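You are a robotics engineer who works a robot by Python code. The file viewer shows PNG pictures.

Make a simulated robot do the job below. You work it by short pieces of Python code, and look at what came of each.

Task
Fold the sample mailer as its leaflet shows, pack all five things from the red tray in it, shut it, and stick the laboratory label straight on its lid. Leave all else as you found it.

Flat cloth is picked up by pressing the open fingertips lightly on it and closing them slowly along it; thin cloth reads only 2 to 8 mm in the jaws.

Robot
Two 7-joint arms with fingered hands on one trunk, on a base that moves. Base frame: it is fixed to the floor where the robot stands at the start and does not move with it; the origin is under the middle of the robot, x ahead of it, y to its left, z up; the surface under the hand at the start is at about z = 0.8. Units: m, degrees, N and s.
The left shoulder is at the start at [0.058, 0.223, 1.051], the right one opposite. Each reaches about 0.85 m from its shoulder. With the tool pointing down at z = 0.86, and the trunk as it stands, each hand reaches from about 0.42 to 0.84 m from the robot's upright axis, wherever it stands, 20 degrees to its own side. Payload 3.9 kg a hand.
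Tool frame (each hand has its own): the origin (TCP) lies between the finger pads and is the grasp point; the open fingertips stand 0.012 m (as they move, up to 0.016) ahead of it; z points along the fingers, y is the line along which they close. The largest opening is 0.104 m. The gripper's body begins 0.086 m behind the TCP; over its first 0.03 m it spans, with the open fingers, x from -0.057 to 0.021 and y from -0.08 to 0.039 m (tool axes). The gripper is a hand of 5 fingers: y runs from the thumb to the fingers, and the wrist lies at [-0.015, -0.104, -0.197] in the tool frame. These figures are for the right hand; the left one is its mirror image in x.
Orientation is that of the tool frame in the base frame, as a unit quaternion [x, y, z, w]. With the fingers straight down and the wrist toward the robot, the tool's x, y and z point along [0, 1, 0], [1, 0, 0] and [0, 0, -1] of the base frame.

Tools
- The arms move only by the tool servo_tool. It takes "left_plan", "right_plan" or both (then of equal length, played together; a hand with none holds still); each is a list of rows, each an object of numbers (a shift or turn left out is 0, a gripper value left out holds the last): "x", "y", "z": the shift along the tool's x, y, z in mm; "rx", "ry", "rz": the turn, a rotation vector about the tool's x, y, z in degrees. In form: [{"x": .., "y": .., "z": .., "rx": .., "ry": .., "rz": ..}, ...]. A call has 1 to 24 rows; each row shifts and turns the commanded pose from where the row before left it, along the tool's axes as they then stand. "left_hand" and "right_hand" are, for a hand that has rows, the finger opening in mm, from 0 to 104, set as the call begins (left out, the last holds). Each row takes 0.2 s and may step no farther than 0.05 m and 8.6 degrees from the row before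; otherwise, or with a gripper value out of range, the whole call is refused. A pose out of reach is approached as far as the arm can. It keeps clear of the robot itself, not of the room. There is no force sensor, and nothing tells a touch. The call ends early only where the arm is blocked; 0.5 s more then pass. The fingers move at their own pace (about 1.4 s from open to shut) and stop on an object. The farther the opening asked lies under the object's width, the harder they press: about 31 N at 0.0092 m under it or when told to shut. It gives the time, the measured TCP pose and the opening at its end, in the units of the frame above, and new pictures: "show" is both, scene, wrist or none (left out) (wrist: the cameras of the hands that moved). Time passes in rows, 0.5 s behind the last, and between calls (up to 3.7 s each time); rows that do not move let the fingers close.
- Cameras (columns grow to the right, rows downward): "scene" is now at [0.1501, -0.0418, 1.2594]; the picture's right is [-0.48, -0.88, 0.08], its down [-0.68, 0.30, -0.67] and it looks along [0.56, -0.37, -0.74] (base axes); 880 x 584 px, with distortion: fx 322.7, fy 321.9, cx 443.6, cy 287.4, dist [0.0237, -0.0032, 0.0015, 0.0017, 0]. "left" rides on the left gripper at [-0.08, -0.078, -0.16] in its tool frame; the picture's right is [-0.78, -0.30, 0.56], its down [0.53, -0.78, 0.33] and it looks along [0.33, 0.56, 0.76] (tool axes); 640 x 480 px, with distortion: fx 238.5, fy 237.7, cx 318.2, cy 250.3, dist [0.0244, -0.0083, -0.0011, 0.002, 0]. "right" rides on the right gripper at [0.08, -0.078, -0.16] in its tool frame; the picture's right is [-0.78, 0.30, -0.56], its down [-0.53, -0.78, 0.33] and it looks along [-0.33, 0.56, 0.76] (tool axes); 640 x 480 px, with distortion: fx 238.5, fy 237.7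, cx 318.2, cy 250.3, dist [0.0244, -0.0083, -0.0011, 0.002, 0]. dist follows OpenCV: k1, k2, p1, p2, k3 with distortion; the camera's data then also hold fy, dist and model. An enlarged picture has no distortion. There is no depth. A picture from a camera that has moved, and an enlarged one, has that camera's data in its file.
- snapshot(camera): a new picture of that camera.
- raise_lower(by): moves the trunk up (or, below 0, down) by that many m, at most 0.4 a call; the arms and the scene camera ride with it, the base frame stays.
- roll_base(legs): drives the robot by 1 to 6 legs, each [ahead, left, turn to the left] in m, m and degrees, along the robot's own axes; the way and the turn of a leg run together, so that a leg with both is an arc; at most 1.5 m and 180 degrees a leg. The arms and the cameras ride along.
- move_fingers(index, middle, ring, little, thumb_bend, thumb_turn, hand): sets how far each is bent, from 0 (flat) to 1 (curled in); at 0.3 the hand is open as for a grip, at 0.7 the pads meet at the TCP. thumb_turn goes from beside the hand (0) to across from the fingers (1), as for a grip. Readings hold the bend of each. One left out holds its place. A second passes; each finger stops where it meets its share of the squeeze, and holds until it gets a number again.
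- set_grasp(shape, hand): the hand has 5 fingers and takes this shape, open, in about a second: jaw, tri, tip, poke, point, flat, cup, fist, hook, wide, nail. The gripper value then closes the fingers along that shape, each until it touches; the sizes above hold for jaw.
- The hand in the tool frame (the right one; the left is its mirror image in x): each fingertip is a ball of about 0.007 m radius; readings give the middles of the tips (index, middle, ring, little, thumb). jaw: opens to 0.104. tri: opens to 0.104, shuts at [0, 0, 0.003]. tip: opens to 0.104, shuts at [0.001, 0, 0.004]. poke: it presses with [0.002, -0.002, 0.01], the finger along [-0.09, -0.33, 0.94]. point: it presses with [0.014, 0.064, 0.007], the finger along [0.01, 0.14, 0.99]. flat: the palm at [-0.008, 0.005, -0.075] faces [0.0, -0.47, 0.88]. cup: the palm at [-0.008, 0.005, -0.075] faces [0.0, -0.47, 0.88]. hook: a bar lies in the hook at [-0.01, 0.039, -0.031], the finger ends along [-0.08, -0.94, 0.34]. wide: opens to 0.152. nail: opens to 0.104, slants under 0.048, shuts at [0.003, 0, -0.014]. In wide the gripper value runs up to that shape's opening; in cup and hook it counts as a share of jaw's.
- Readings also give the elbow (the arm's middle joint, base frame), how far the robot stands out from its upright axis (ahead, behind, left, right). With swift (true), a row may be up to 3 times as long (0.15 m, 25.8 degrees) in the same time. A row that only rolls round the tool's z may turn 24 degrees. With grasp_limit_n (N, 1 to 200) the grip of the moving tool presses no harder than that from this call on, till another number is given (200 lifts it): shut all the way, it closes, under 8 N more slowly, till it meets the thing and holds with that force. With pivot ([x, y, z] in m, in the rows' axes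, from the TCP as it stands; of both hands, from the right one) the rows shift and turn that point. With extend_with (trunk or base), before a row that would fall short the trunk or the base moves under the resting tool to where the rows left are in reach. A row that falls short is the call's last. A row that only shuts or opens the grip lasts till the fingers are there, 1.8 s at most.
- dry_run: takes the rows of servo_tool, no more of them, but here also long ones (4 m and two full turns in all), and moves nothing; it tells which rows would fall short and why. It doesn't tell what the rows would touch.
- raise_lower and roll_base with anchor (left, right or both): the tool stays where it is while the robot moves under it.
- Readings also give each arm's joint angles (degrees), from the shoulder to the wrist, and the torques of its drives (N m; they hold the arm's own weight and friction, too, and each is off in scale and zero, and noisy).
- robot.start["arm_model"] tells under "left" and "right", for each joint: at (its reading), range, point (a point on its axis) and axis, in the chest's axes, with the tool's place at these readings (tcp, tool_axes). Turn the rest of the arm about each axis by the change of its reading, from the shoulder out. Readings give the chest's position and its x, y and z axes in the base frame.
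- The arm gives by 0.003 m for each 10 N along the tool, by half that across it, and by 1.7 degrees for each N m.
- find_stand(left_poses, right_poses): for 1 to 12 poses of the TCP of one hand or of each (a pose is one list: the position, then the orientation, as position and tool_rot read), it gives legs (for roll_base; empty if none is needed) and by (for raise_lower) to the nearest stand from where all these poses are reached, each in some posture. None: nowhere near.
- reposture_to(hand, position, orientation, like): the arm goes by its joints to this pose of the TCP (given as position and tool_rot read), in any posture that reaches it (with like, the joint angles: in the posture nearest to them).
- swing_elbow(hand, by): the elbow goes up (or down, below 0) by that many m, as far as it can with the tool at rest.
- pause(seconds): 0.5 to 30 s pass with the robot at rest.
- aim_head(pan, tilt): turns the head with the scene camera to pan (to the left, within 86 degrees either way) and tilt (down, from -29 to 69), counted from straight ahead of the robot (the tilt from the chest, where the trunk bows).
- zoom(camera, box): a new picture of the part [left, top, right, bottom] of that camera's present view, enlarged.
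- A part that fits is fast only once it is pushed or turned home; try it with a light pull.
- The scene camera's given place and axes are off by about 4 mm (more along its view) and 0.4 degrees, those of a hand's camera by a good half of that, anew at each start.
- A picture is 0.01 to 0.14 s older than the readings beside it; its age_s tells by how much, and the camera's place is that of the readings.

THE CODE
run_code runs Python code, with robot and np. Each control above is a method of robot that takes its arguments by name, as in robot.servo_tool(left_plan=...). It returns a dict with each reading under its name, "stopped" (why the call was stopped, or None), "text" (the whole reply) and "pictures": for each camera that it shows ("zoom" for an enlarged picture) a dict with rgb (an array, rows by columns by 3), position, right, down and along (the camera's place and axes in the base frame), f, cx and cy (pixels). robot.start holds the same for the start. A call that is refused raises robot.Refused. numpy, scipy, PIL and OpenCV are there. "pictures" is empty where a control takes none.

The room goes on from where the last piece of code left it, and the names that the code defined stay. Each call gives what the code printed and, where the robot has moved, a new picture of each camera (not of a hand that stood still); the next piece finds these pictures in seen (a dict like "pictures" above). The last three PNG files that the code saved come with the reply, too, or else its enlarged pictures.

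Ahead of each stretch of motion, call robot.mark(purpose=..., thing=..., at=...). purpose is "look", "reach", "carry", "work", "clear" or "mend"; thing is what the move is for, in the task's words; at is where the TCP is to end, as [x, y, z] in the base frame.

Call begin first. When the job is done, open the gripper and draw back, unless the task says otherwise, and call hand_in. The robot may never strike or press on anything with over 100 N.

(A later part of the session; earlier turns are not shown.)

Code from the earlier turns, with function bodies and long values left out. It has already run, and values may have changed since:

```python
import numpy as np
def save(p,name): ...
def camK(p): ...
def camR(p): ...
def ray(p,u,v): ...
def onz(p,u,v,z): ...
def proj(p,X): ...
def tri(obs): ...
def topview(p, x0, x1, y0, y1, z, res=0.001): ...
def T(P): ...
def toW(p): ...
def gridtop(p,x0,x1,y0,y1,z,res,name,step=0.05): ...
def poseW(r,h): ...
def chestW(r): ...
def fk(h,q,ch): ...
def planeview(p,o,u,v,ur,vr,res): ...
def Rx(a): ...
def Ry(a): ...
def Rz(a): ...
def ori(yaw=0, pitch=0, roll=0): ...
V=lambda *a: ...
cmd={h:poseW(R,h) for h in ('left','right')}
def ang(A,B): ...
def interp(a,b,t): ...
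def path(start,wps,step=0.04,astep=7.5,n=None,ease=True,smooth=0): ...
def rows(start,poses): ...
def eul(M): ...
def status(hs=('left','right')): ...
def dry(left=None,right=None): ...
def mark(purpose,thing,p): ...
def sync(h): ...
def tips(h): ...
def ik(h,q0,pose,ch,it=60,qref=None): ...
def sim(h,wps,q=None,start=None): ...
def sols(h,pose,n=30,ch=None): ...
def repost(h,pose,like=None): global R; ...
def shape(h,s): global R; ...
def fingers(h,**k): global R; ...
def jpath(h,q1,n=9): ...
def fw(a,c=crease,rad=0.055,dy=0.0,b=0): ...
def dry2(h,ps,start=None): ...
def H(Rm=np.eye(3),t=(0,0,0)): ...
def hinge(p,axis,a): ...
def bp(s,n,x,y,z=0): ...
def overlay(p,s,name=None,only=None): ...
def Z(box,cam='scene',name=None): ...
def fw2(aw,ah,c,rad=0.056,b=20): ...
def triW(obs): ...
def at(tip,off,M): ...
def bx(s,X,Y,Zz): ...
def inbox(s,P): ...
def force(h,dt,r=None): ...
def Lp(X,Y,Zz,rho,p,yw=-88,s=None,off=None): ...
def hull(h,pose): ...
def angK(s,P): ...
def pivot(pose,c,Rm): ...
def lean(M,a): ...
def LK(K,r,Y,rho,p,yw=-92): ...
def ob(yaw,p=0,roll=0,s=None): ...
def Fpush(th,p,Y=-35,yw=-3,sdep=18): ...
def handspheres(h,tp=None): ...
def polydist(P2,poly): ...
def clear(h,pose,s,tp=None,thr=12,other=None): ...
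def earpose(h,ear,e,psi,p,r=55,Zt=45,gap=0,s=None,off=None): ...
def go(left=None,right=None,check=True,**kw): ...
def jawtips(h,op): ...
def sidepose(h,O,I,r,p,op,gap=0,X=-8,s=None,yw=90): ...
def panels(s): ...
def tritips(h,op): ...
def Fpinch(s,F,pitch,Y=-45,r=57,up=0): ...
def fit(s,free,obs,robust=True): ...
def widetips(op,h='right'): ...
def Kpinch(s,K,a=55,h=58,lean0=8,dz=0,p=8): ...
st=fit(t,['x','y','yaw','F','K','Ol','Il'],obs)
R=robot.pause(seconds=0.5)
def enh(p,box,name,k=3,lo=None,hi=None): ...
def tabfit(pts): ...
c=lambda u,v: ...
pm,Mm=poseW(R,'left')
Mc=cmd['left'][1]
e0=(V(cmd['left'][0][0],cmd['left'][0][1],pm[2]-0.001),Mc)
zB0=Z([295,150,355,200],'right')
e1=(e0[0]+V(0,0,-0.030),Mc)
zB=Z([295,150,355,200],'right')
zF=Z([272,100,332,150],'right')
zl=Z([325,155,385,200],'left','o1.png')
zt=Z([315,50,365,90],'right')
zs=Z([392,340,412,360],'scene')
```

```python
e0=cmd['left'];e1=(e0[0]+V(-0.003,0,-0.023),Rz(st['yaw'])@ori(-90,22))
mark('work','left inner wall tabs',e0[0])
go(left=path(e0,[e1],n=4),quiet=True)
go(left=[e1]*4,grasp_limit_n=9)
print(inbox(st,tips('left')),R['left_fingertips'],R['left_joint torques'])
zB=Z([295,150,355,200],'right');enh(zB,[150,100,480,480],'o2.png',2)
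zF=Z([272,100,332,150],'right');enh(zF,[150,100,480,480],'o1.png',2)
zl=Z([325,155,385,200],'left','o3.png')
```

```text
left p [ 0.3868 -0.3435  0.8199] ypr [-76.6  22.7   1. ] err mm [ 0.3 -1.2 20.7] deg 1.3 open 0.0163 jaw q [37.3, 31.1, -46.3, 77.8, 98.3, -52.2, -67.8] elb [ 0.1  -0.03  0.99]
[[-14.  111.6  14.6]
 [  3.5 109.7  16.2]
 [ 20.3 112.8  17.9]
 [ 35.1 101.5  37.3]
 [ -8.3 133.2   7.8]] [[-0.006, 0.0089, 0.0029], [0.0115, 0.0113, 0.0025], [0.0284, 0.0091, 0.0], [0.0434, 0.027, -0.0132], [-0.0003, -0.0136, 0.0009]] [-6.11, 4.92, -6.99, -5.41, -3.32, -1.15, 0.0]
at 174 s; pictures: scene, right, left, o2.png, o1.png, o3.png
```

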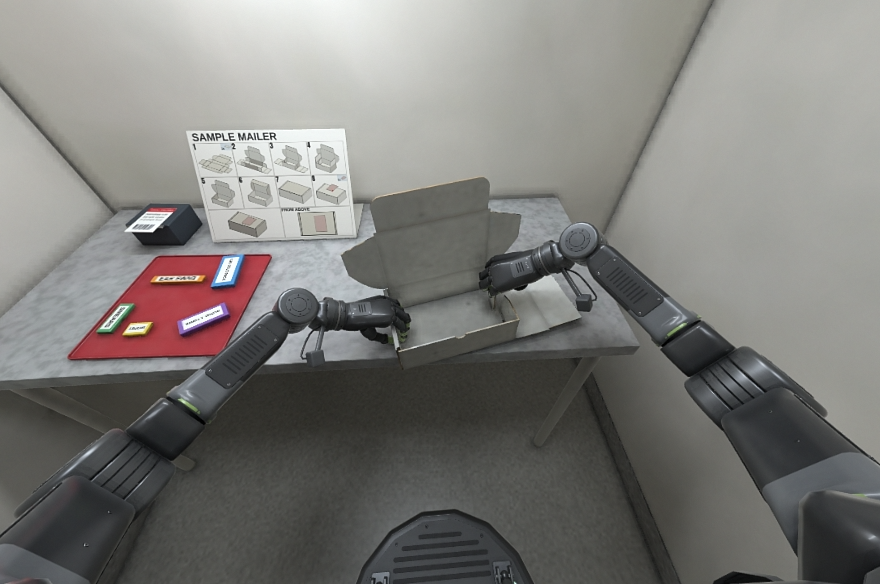

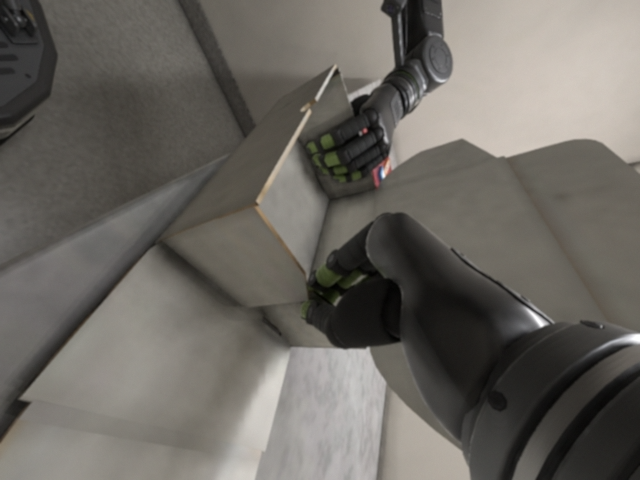

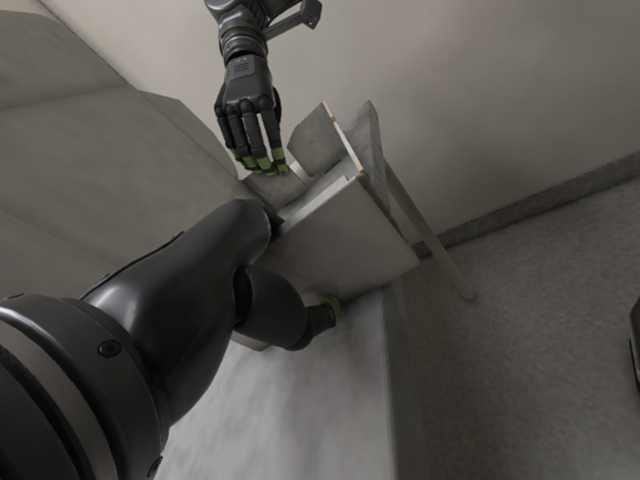

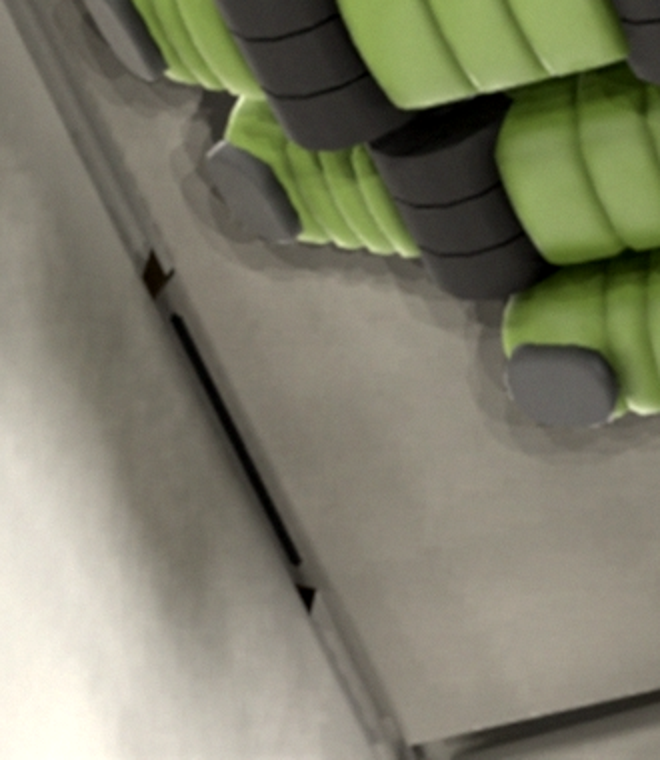

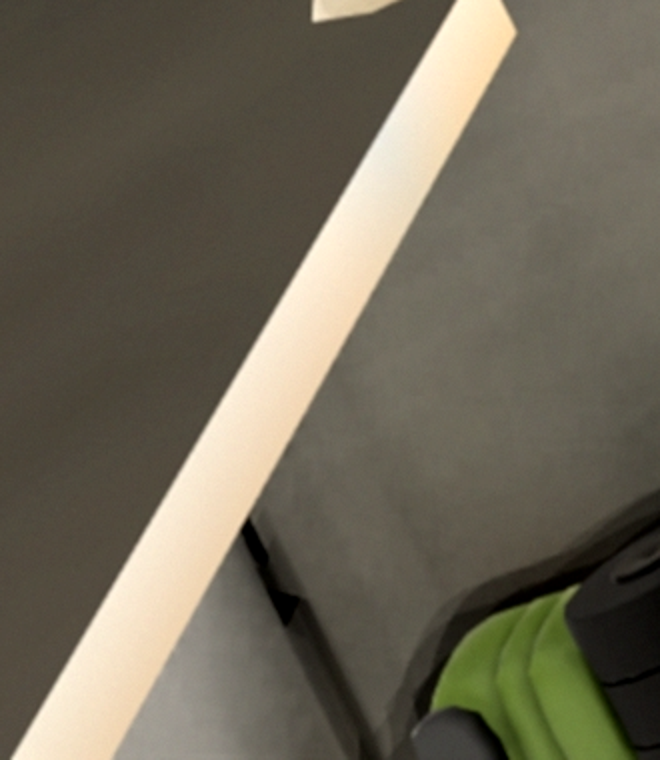

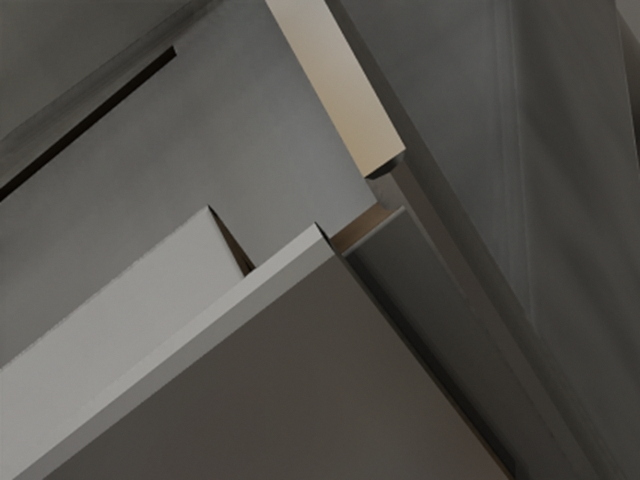

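```python
pm,Mm=poseW(R,'left');cc=pm+Mm@V(0,0.0,0.001)
e0=(V(cmd['left'][0][0],cmd['left'][0][1],pm[2]),cmd['left'][1])
mark('clear','left inner wall of the mailer',e0[0]+V(0,0,0.02))
go(left=path(cmd['left'],[e0],n=2,ease=False),quiet=True)
e1=(bx(st,-14,121,44),Rz(st['yaw'])@Ry(-8)@ori(-90,4))
go(left=[e0]+path(e0,[e1],n=4),lh=32,grasp_limit_n=30)
print(inbox(st,tips('left')))
zB=Z([295,150,355,200],'right');enh(zB,[150,100,480,480],'o2.png',2)
zs=Z([340,180,600,390],'scene','o1.png')
```

```text
left p [ 0.3796 -0.3435  0.8482] ypr [-76.4   5.7   7.7] err mm [-1.5  1.4 -1.8] deg 1.7 open 0.0323 jaw q [46.3, 34.8, -57.3, 92.9, 73.4, -54.6, -38.9] elb [ 0.12 -0.02  1.02]
[[-21.   99.6  39.7]
 [ -3.8 100.1  42.7]
 [ 12.2 100.   48.2]
 [ 24.4  98.7  62.6]
 [-14.9 146.8  36.6]]
at 177 s; pictures: scene, right, left, o2.png, o1.png
```

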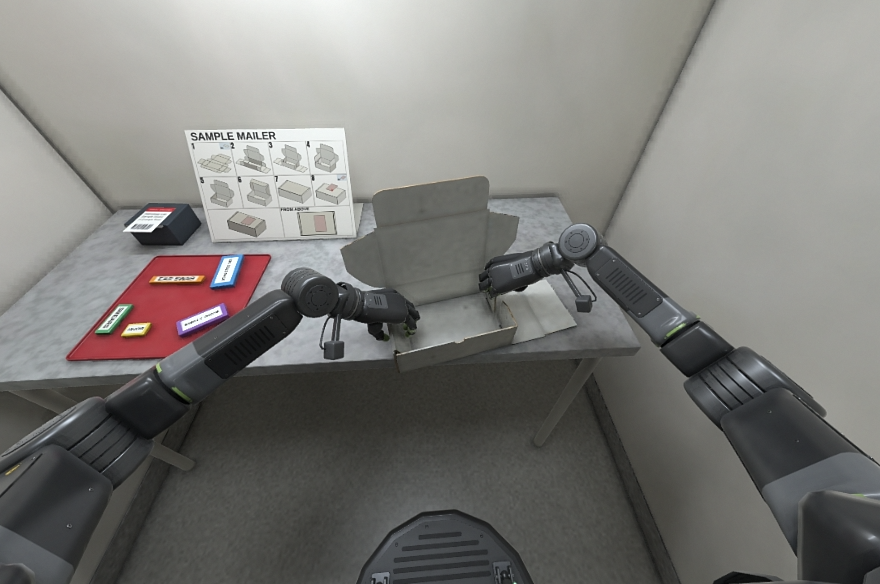

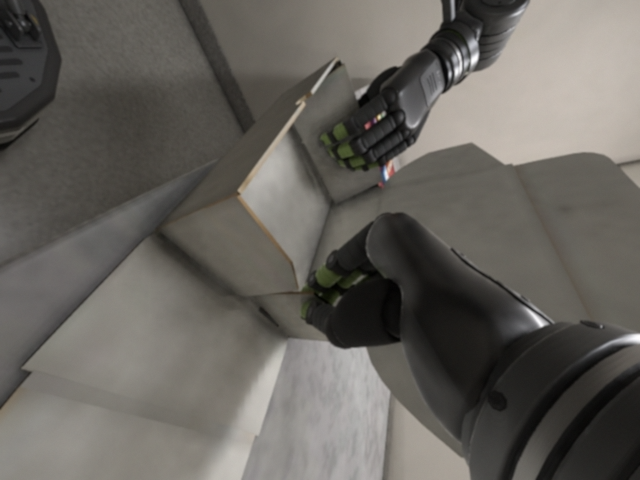

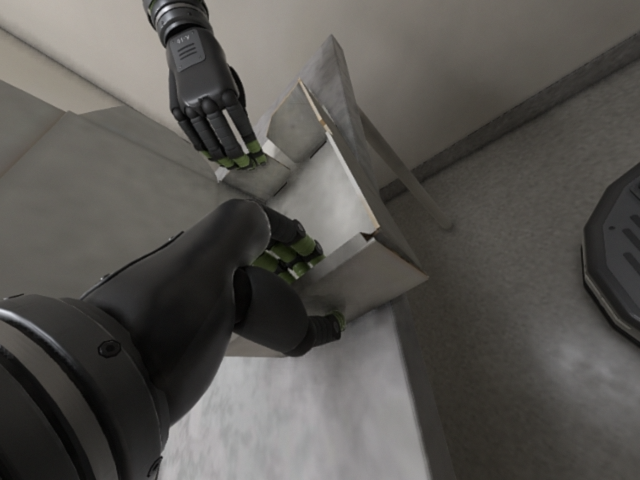

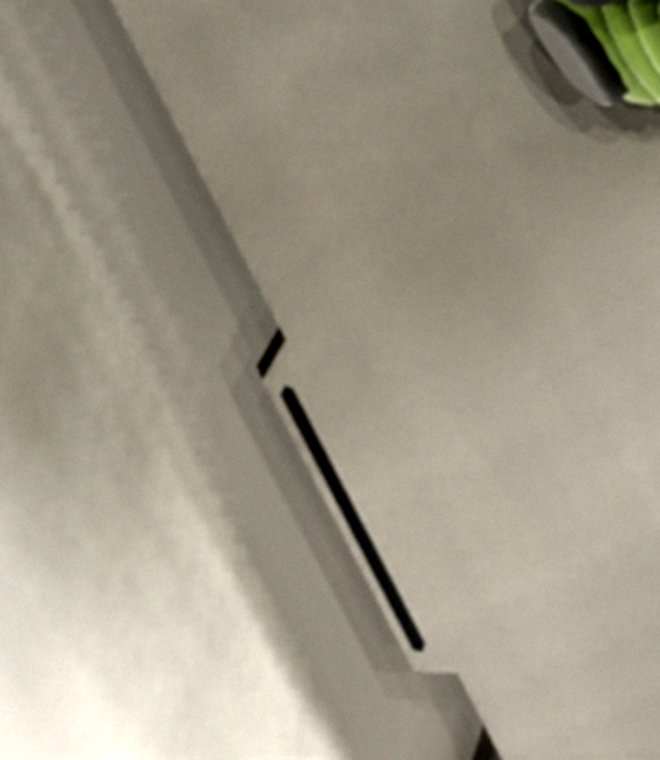

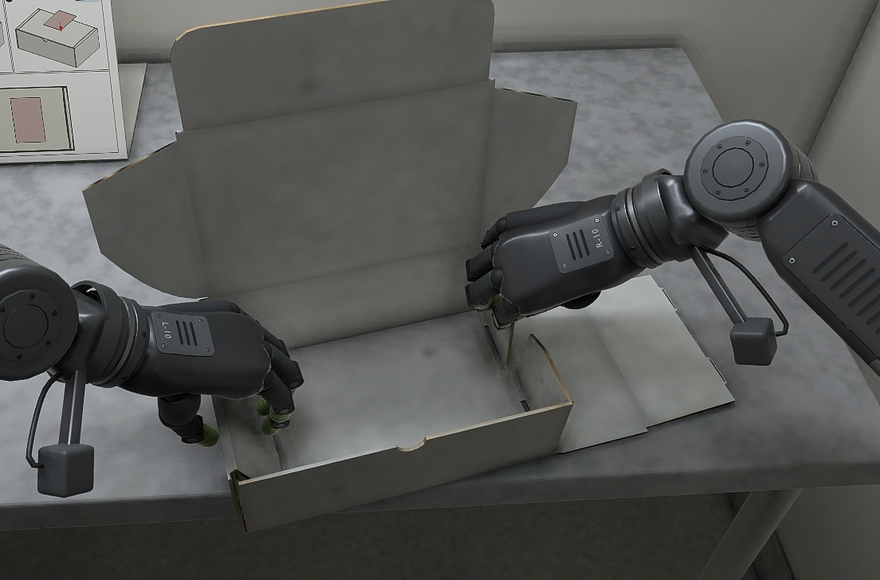

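```python
tabfit([(zB,'sBi',*c(141,278)),(zB,'sBo',*c(153,250)),(zB,'sBe',*c(309,613)),(zB,'rBi',*c(174,273)),(zB,'cBi',*c(175,315)),(zB,'cBo',*c(298,565)),(zB,'rBo',*c(333,590))])
zl=Z([340,210,400,255],'left','o1.png')
zs=Z([385,340,409,362],'scene');enh(zs,[100,0,780,584],'o3.png',1)
zL=Z([200,175,275,212],'scene','o2.png')
```

```text
{'x': np.float64(0.423), 'y': np.float64(-0.477), 'yaw': np.float64(11.13), 'Yface': np.float64(120.553), 'h': np.float64(2.397), 'xi': np.float64(26.8), 'xo': np.float64(58.77), 'ri': np.float64(27.622), 'ro': np.float64(57.886), 'ci': np.float64(30.906), 'co': np.float64(54.725), 'hc': np.float64(0.727)} [-0.4  0.5  0.6 -0.6 -0.2  0.1  0.3  0.1 -0.5 -0.   0.4 -0.5 -0.2  0.4
 -0.   0.3 -0.3]
at 177 s; pictures: o1.png, o3.png, o2.png
```

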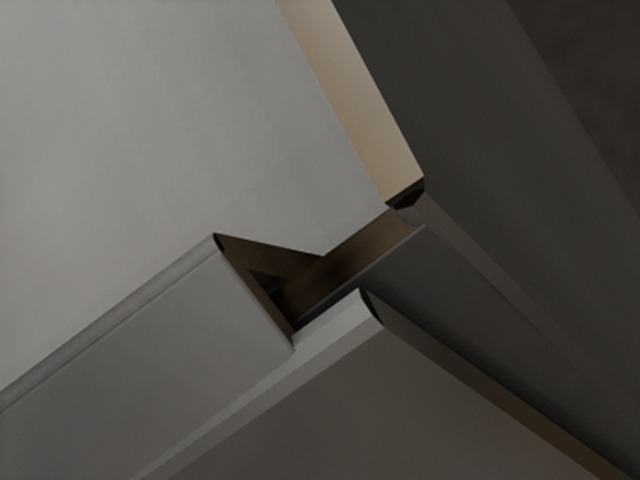

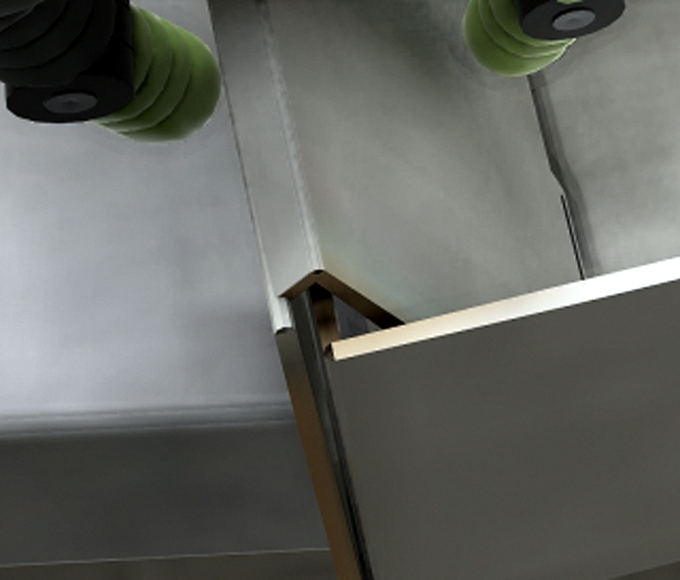

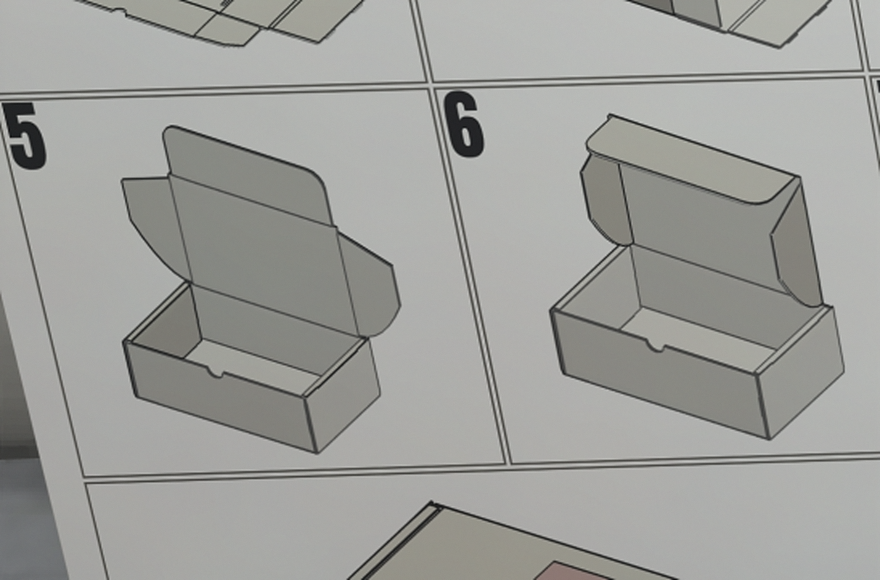

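```python
t=dict(st);t.update(Il=157,dl=-20,Ol=88,F=86.5)
ol=[(zl,'Ol',-82.7,209.2,369,311),(zl,'Sl',-79,209.2,297,341),(zl,'Sl',-79,215.5,222,242),(zl,'F',-162.5,125,405,191)]
os_=[(zs,'Ol',-82.7,209.2,383,332),(zs,'Sl',-79,209.2,385,298),(zs,'Sl',-79,215.5,420,276),(zs,'F',-162.5,125,434,351),(zs,'Il',-28,294.7,650,168)]
for o in (ol,os_):
    u=fit(t,['x','y','F','dl']+(['Il'] if o is os_ else []),o,robust=False);print('th1',u['Il']/2+u['dl'],'th2',u['Il']/2-u['dl'])
print(inbox(st,toW(zl)['position']))
```

```text
{'x': 0.416, 'y': -0.4505, 'z': 0.8055, 'yaw': 13.0, 'pit': 0, 'F': 87.0, 'K': 88.0, 'L': 0, 'Ol': 88, 'Or': 0, 'rol': 0, 'eKl': 89.9, 'fl': 0, 'eFr': 89.9, 'eKr': 88.7, 'eFl': 94.8, 'Il': 157, 'dl': -23.6} res [[-7, -9], [6, 6], [2, 4], [-1, -1]]
th1 54.9 th2 102.1
{'x': 0.4227, 'y': -0.4576, 'z': 0.8055, 'yaw': 13.0, 'pit': 0, 'F': 87.0, 'K': 88.0, 'L': 0, 'Ol': 88, 'Or': 0, 'rol': 0, 'eKl': 89.9, 'fl': 0, 'eFr': 89.9, 'eKr': 88.7, 'eFl': 94.8, 'Il': 155.0, 'dl': -28.1} res [[3, -6], [-5, 2], [-6, -4], [4, -1], [5, 10]]
th1 49.4 th2 105.6
[[-116.   215.8  179.1]]
at 177 s; pictures: none, as the robot has not moved
```

```python
st.update(x=0.4215,y=-0.4575)
Mp=Rz(st['yaw'])@ori(-90,4);ft=np.array(R['left_fingertips'])[:2].mean(0)
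a0=at(bx(st,-8,104,84),ft,Mp);a1=at(bx(st,-8,112,99),ft,Mp);a2=at(bx(st,-8,121.5,96),ft,Mp)
mark('mend','top strip of the left wall',a2[0])
go(left=path(cmd['left'],[a0,a1,a2],step=0.016,smooth=1))
print(inbox(st,tips('left')))
zs=Z([372,305,432,360],'scene','o1.png')
zr=Z([280,40,400,210],'right','o2.png')
zl=Z([270,220,420,340],'left','o3.png')
```

```text
left p [ 0.379  -0.3174  0.9011] ypr [-76.5   5.8  -0.4] err mm [ 0.1  1.8 -2.9] deg 1.9 open 0.0322 jaw q [51.2, 37.2, -53.3, 91.7, 84.9, -64.8, -38.6] elb [ 0.13 -0.01  1.05]
[[-16.1 123.   93.5]
 [  1.4 123.4  94.1]
 [ 18.  123.3  97.2]
 [ 32.1 122.  109.8]
 [-10.3 170.2  89.5]]
at 179 s; pictures: scene, left, o1.png, o2.png, o3.png
```

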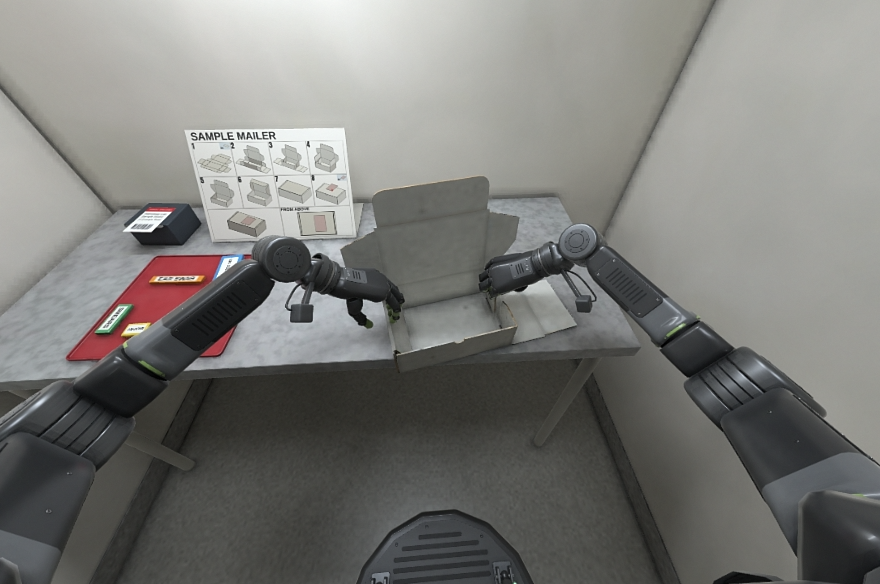

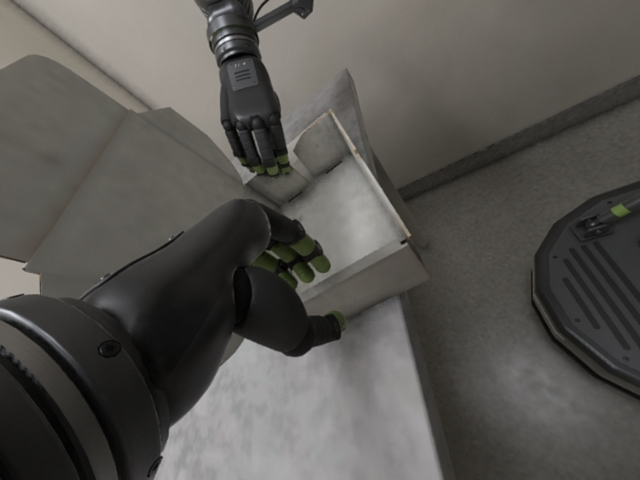

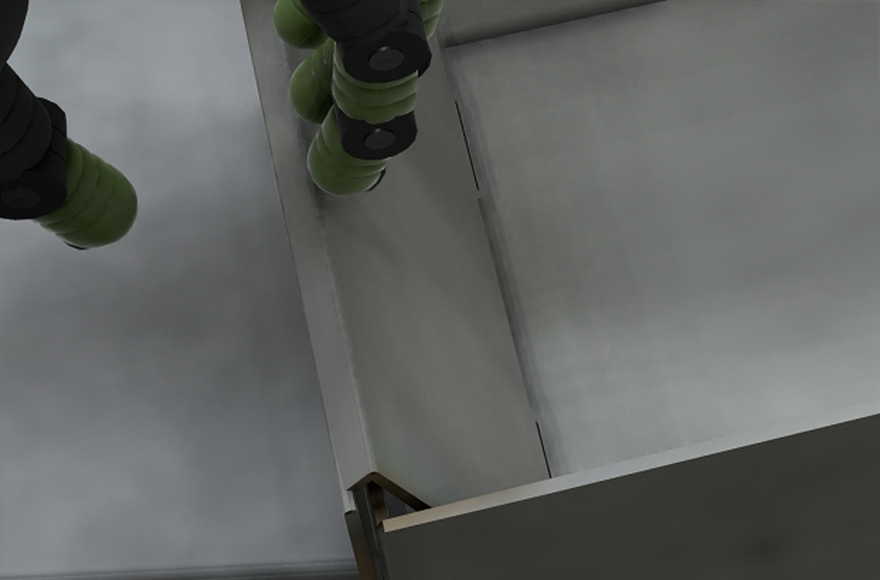

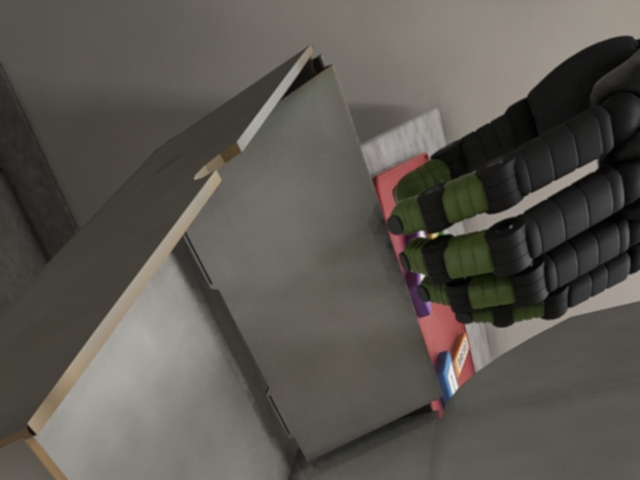

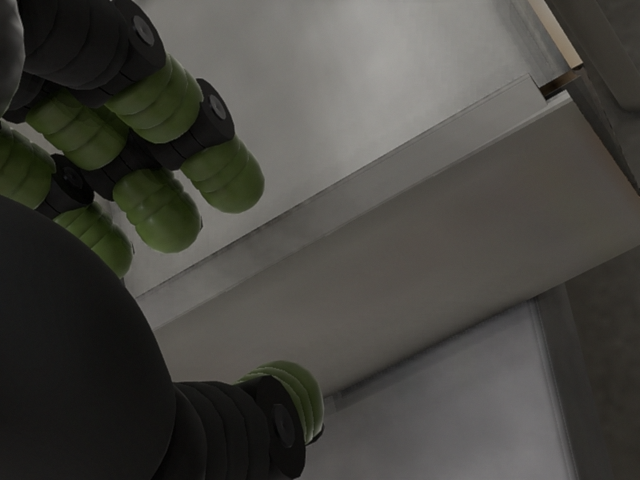

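```python
pA=cmd['left'];pB=(pA[0]+Rz(st['yaw'])@V(0,0.006,-0.019),pA[1])
mark('mend','top strip of the left wall',pB[0])
go(left=path(pA,[pB],n=5))
print(inbox(st,tips('left')),R['left_joint torques'])
zs=Z([372,305,432,360],'scene','o1.png')
zr=Z([280,40,400,210],'right','o2.png')
zl=Z([370,215,430,260],'left','o3.png')
```

```text
left p [ 0.3787 -0.3131  0.8855] ypr [-76.5   6.2  -0.2] err mm [1.1 0.3 0.5] deg 2.3 open 0.0317 jaw q [49.4, 37.4, -53.2, 90.7, 85.2, -63.3, -41.1] elb [ 0.12 -0.01  1.04]
[[-15.1 126.4  78. ]
 [  2.3 127.   77.6]
 [ 19.1 127.1  81.7]
 [ 32.7 126.4  94.6]
 [ -9.7 174.4  73.7]] [11.23, 4.65, 4.8, 2.41, -0.21, -0.24, 0.03]
at 180 s; pictures: scene, left, o1.png, o2.png, o3.png
```

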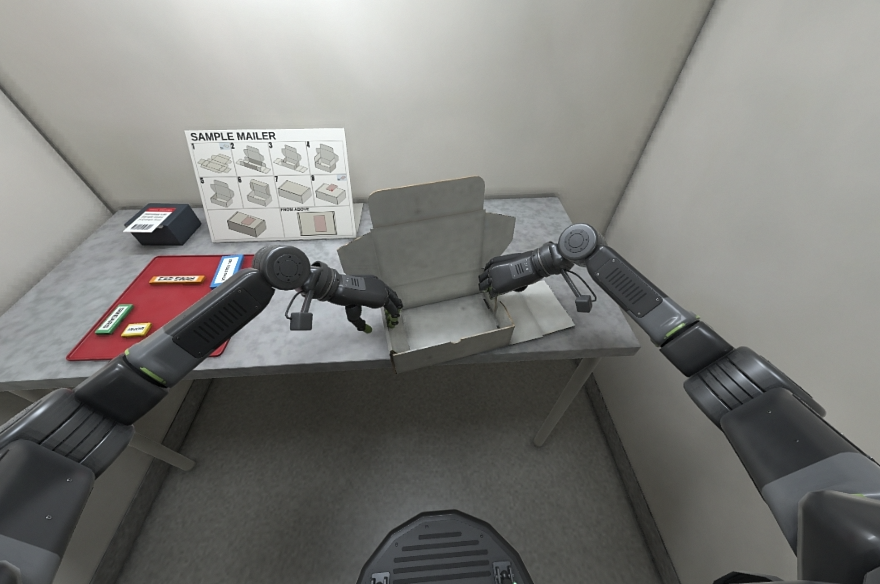

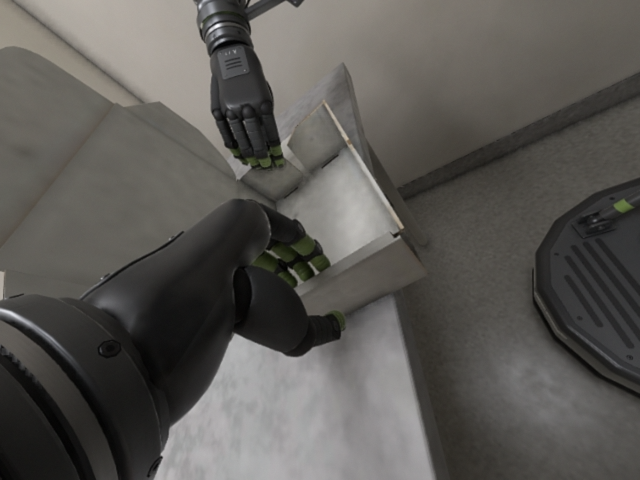

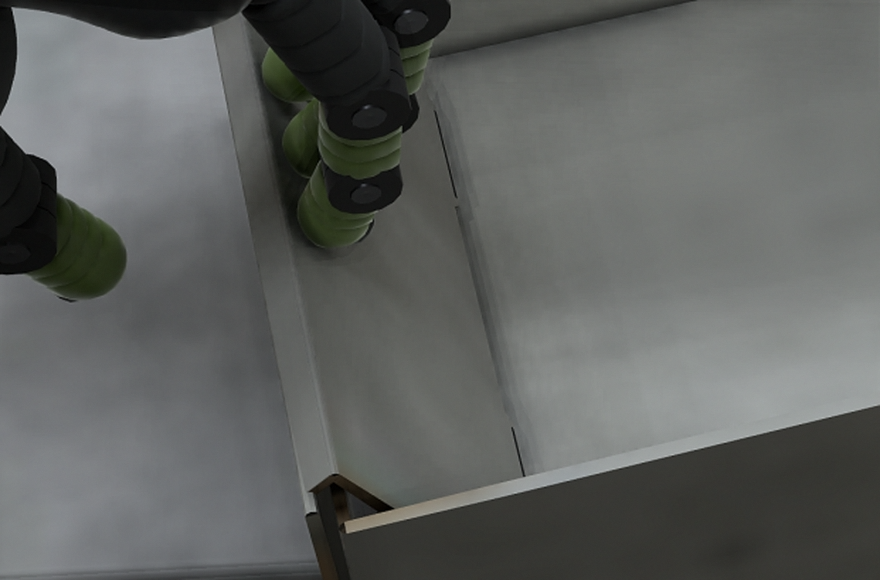

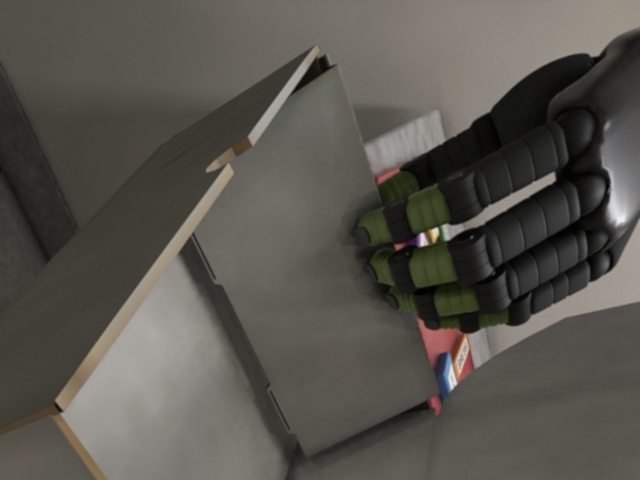

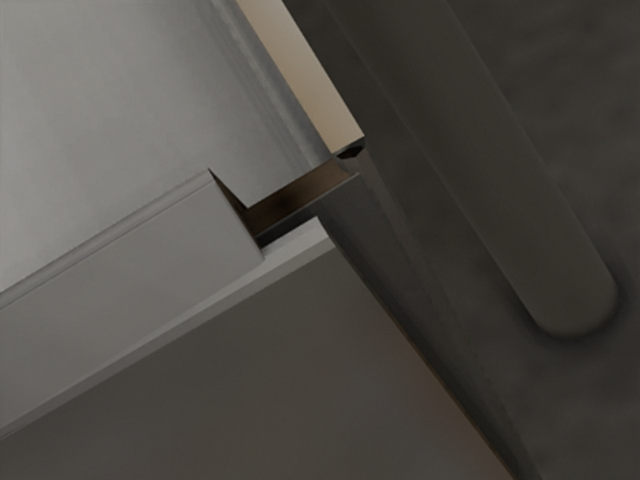

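```python
st.update(x=0.4215-0.002,y=-0.4575+0.0085)
def Lpinch(Y,Zz,p,X=-8): return (bx(st,X,Y,Zz),Rz(st['yaw'])@ori(-90,p))
b0=Lpinch(128,52,14);b1=Lpinch(121,21,21);b2=Lpinch(125,19,21)
mark('mend','left inner wall tabs',b2[0])
go(left=path(cmd['left'],[b0,b1],step=0.016,smooth=1),quiet=True)
go(left=[b2]*5,lh=0,grasp_limit_n=60)
print(inbox(st,tips('left')),R['left_fingertips'])
zB=Z([295,150,355,200],'right');enh(zB,[150,100,480,480],'o2.png',2)
```

```text
left p [ 0.3832 -0.3275  0.8213] ypr [-76.8  21.    0.1] err mm [-0.4  1.5 -3.7] deg 0.2 open 0.0159 jaw q [36.8, 33.4, -45.9, 79.9, 97.9, -53.7, -66.0] elb [ 0.09 -0.03  0.99]
[[-11.6 123.   15.8]
 [  2.5 119.6  18.2]
 [ 19.1 118.1  20.2]
 [ 34.8 104.4  36.7]
 [ -7.1 139.5   7.3]] [[-0.0036, 0.0034, 0.0008], [0.0105, 0.0075, -0.0002], [0.0271, 0.0097, -0.0015], [0.0428, 0.0284, -0.0119], [0.0009, -0.015, 0.0028]]
at 183 s; pictures: scene, left, o2.png
```

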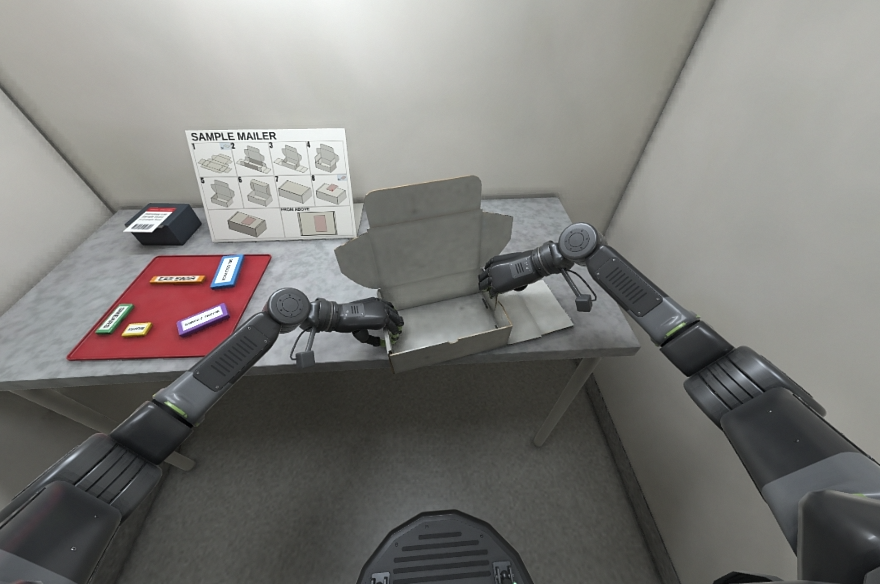

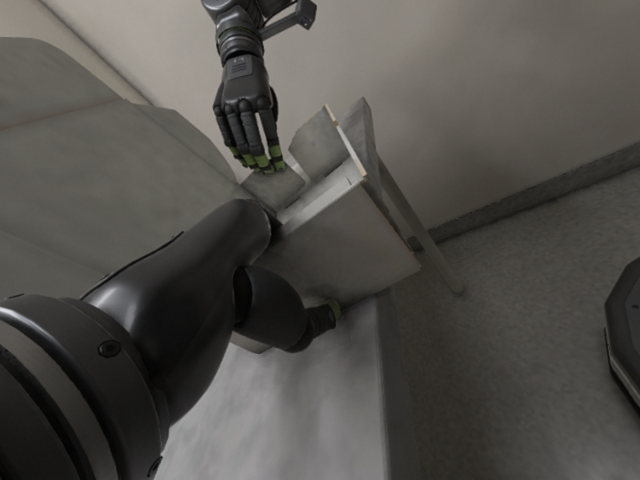

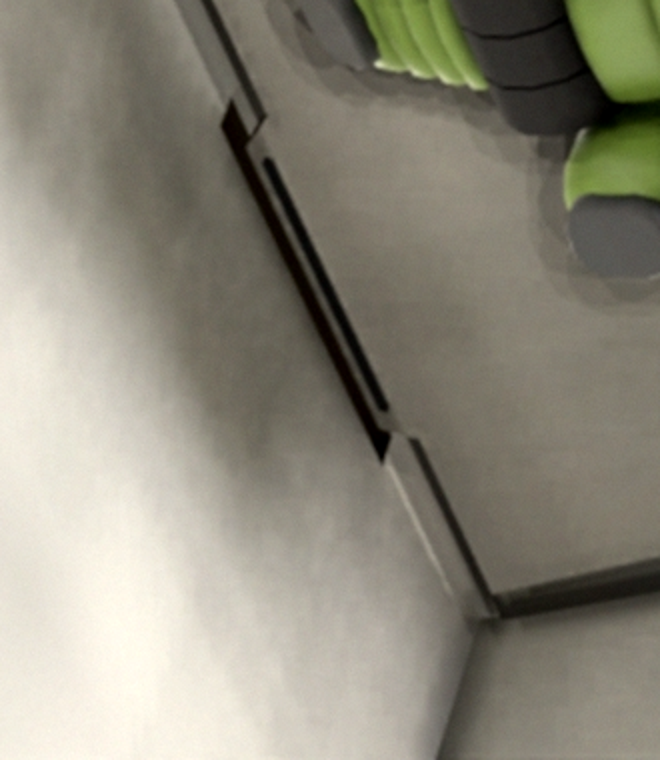

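```python
e0=cmd['left'];e1=(e0[0]+V(-0.003,0,-0.028),Rz(st['yaw'])@ori(-90,22))
mark('work','left inner wall tabs',e0[0])
go(left=path(e0,[e1],n=5),quiet=True)
go(left=[e1]*4,grasp_limit_n=9)
print(inbox(st,tips('left')),R['left_joint torques'])
zB0=Z([298,143,358,193],'right');enh(zB0,[150,60,480,440],'o1.png',2)
R=robot.pause(seconds=25);status(('left',))
zB=Z([298,143,358,193],'right');enh(zB,[150,60,480,440],'o2.png',2)
zl=Z([320,155,380,200],'left','o3.png')
```

```text
left p [ 0.3837 -0.3276  0.8176] ypr [-76.8  22.    1.3] err mm [ 3.1  1.4 20.6] deg 1.4 open 0.0205 jaw q [36.7, 33.2, -46.5, 78.5, 99.6, -52.4, -69.0] elb [ 0.09 -0.03  0.99]
[[-13.4 120.5  13. ]
 [  3.4 112.8  15.6]
 [ 20.1 117.4  15.6]
 [ 35.8 104.2  35.3]
 [ -7.3 141.1   3.7]] [-7.16, 3.68, -7.74, -5.22, -2.74, -1.41, 0.12]
left p [ 0.3839 -0.3279  0.817 ] ypr [-76.7  22.    1.3] err mm [ 3.3  1.2 20. ] deg 1.4 open 0.0199 jaw q [36.7, 33.2, -46.5, 78.6, 99.6, -52.3, -68.9] elb [ 0.09 -0.03  0.99]
at 211 s; pictures: scene, left, o1.png, o2.png, o3.png
```

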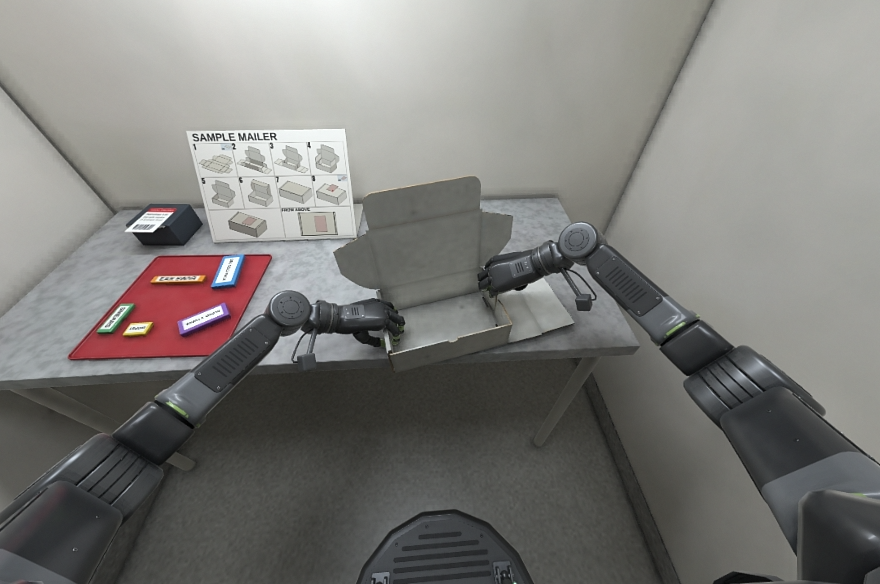

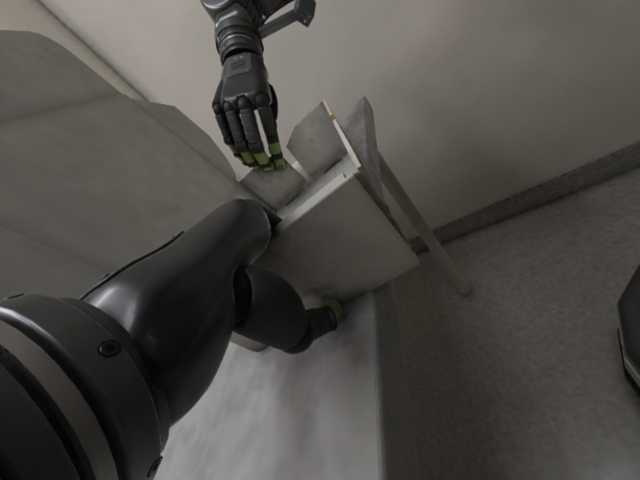

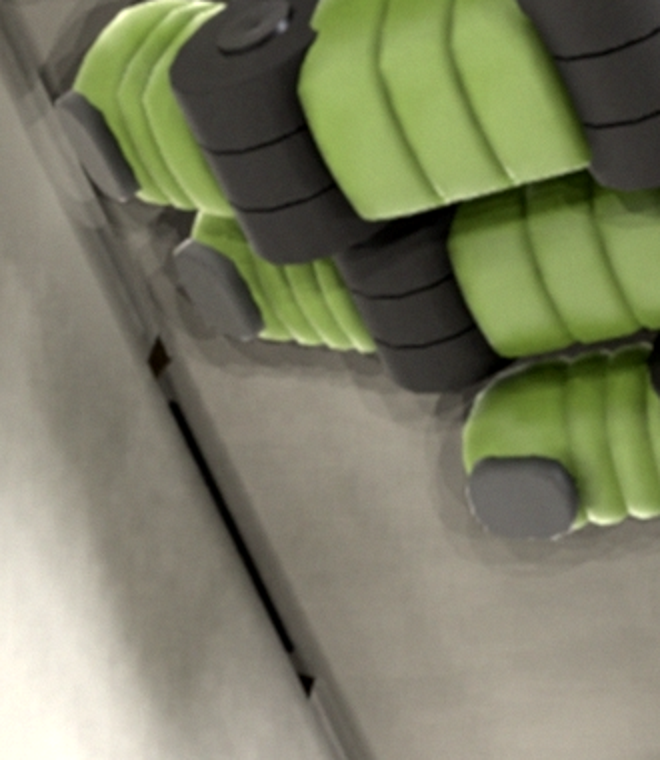

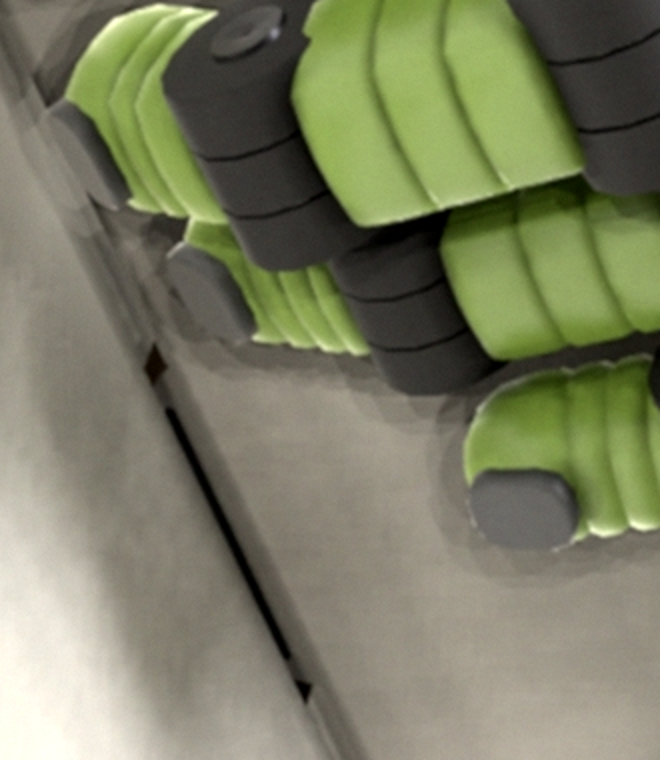

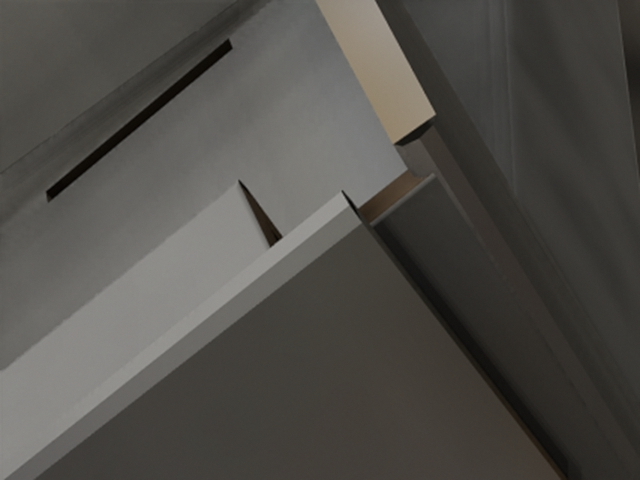

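```python
e2=(e1[0]+V(0.003,0,0.027),e1[1])
mark('clear','left inner wall tabs',e2[0])
go(left=path(e1,[e2],n=4))
print(inbox(st,tips('left')),R['left_joint torques'])
zB=Z([298,143,358,193],'right');enh(zB,[150,60,480,440],'o2.png',2)
zl=Z([320,155,380,200],'left','o3.png')
```

```text
left p [ 0.3819 -0.328   0.8203] ypr [-76.8  22.   -0. ] err mm [-1.7  1.  -3.7] deg 0.2 open 0.0179 jaw q [36.8, 33.6, -46.3, 79.8, 99.3, -53.0, -67.0] elb [ 0.09 -0.02  0.99]
[[-14.1 118.6  15.2]
 [  1.7 112.8  18.1]
 [ 17.2 119.6  17.1]
 [ 33.5 104.9  36.9]
 [ -8.4 141.    5.8]] [12.21, 3.57, 5.47, 4.46, 1.23, 0.55, 0.14]
at 212 s; pictures: scene, right, left, o2.png, o3.png
```

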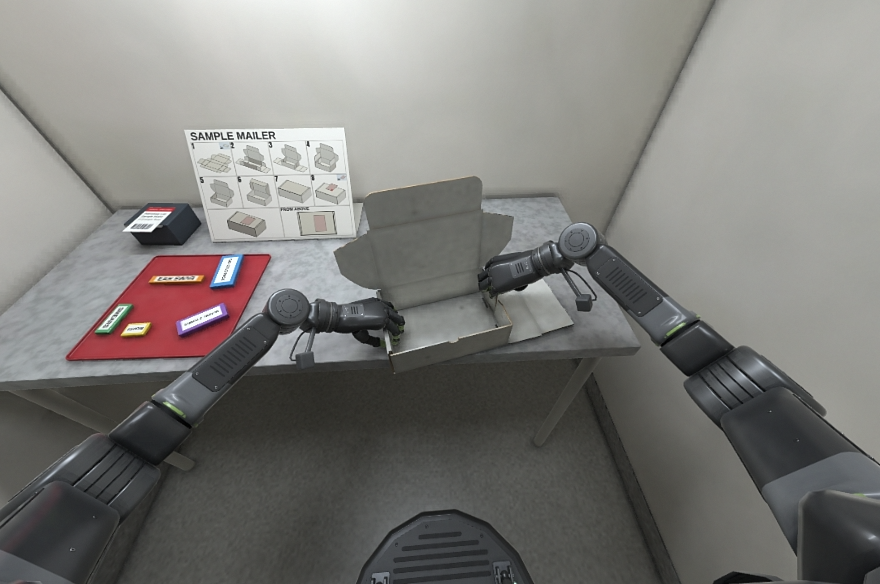

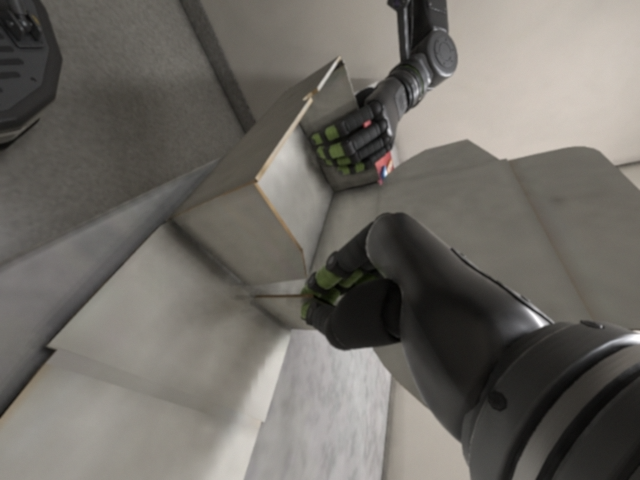

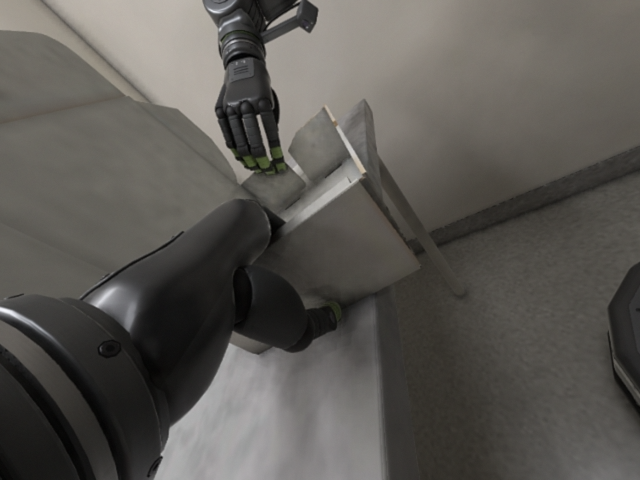

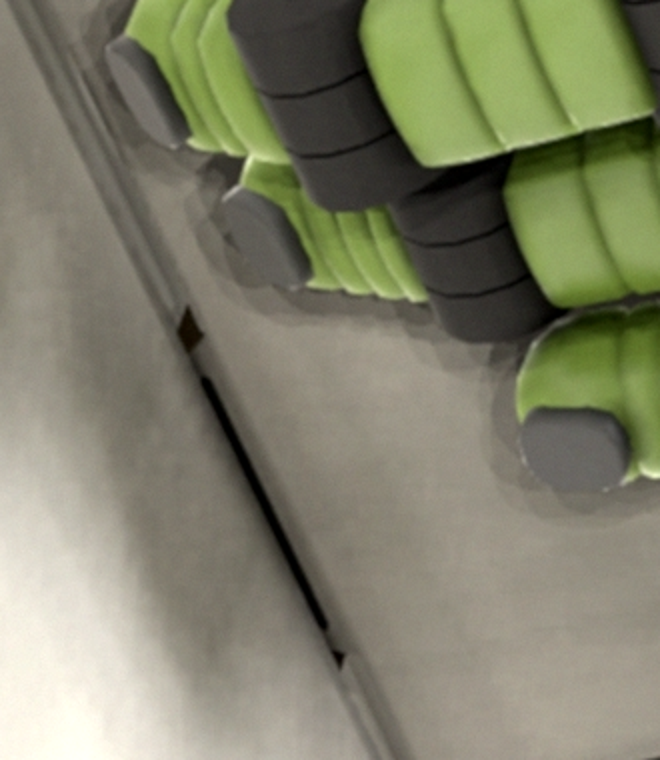

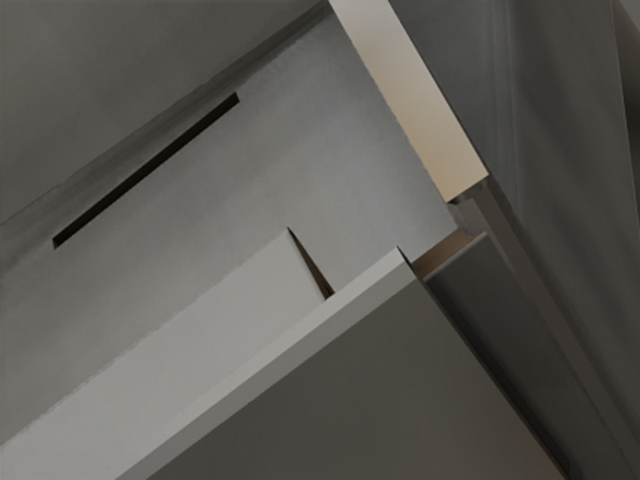

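```python
e3=(bx(st,-14,129,46),Rz(st['yaw'])@Ry(-10)@ori(-90,3))
mark('clear','left wall of the mailer',e3[0])
go(left=[e2]+path(e2,[e3],n=4),lh=32,grasp_limit_n=25)
print(inbox(st,tips('left')))
zB=Z([298,143,358,193],'right');enh(zB,[150,60,480,440],'o2.png',2)
zs=Z([340,170,600,390],'scene','o1.png')
```

```text
left p [ 0.3763 -0.3255  0.8485] ypr [-76.1   4.8   9.6] err mm [-0.5  1.  -3.5] deg 1.9 open 0.0326 jaw q [45.0, 37.3, -56.1, 95.7, 71.6, -54.9, -38.5] elb [ 0.11 -0.01  1.03]
[[-19.7 106.8  40.1]
 [ -2.4 106.4  42.4]
 [ 12.9 108.1  48.9]
 [ 24.8 104.5  64.3]
 [-14.8 153.4  37.1]]
at 214 s; pictures: scene, left, o2.png, o1.png
```

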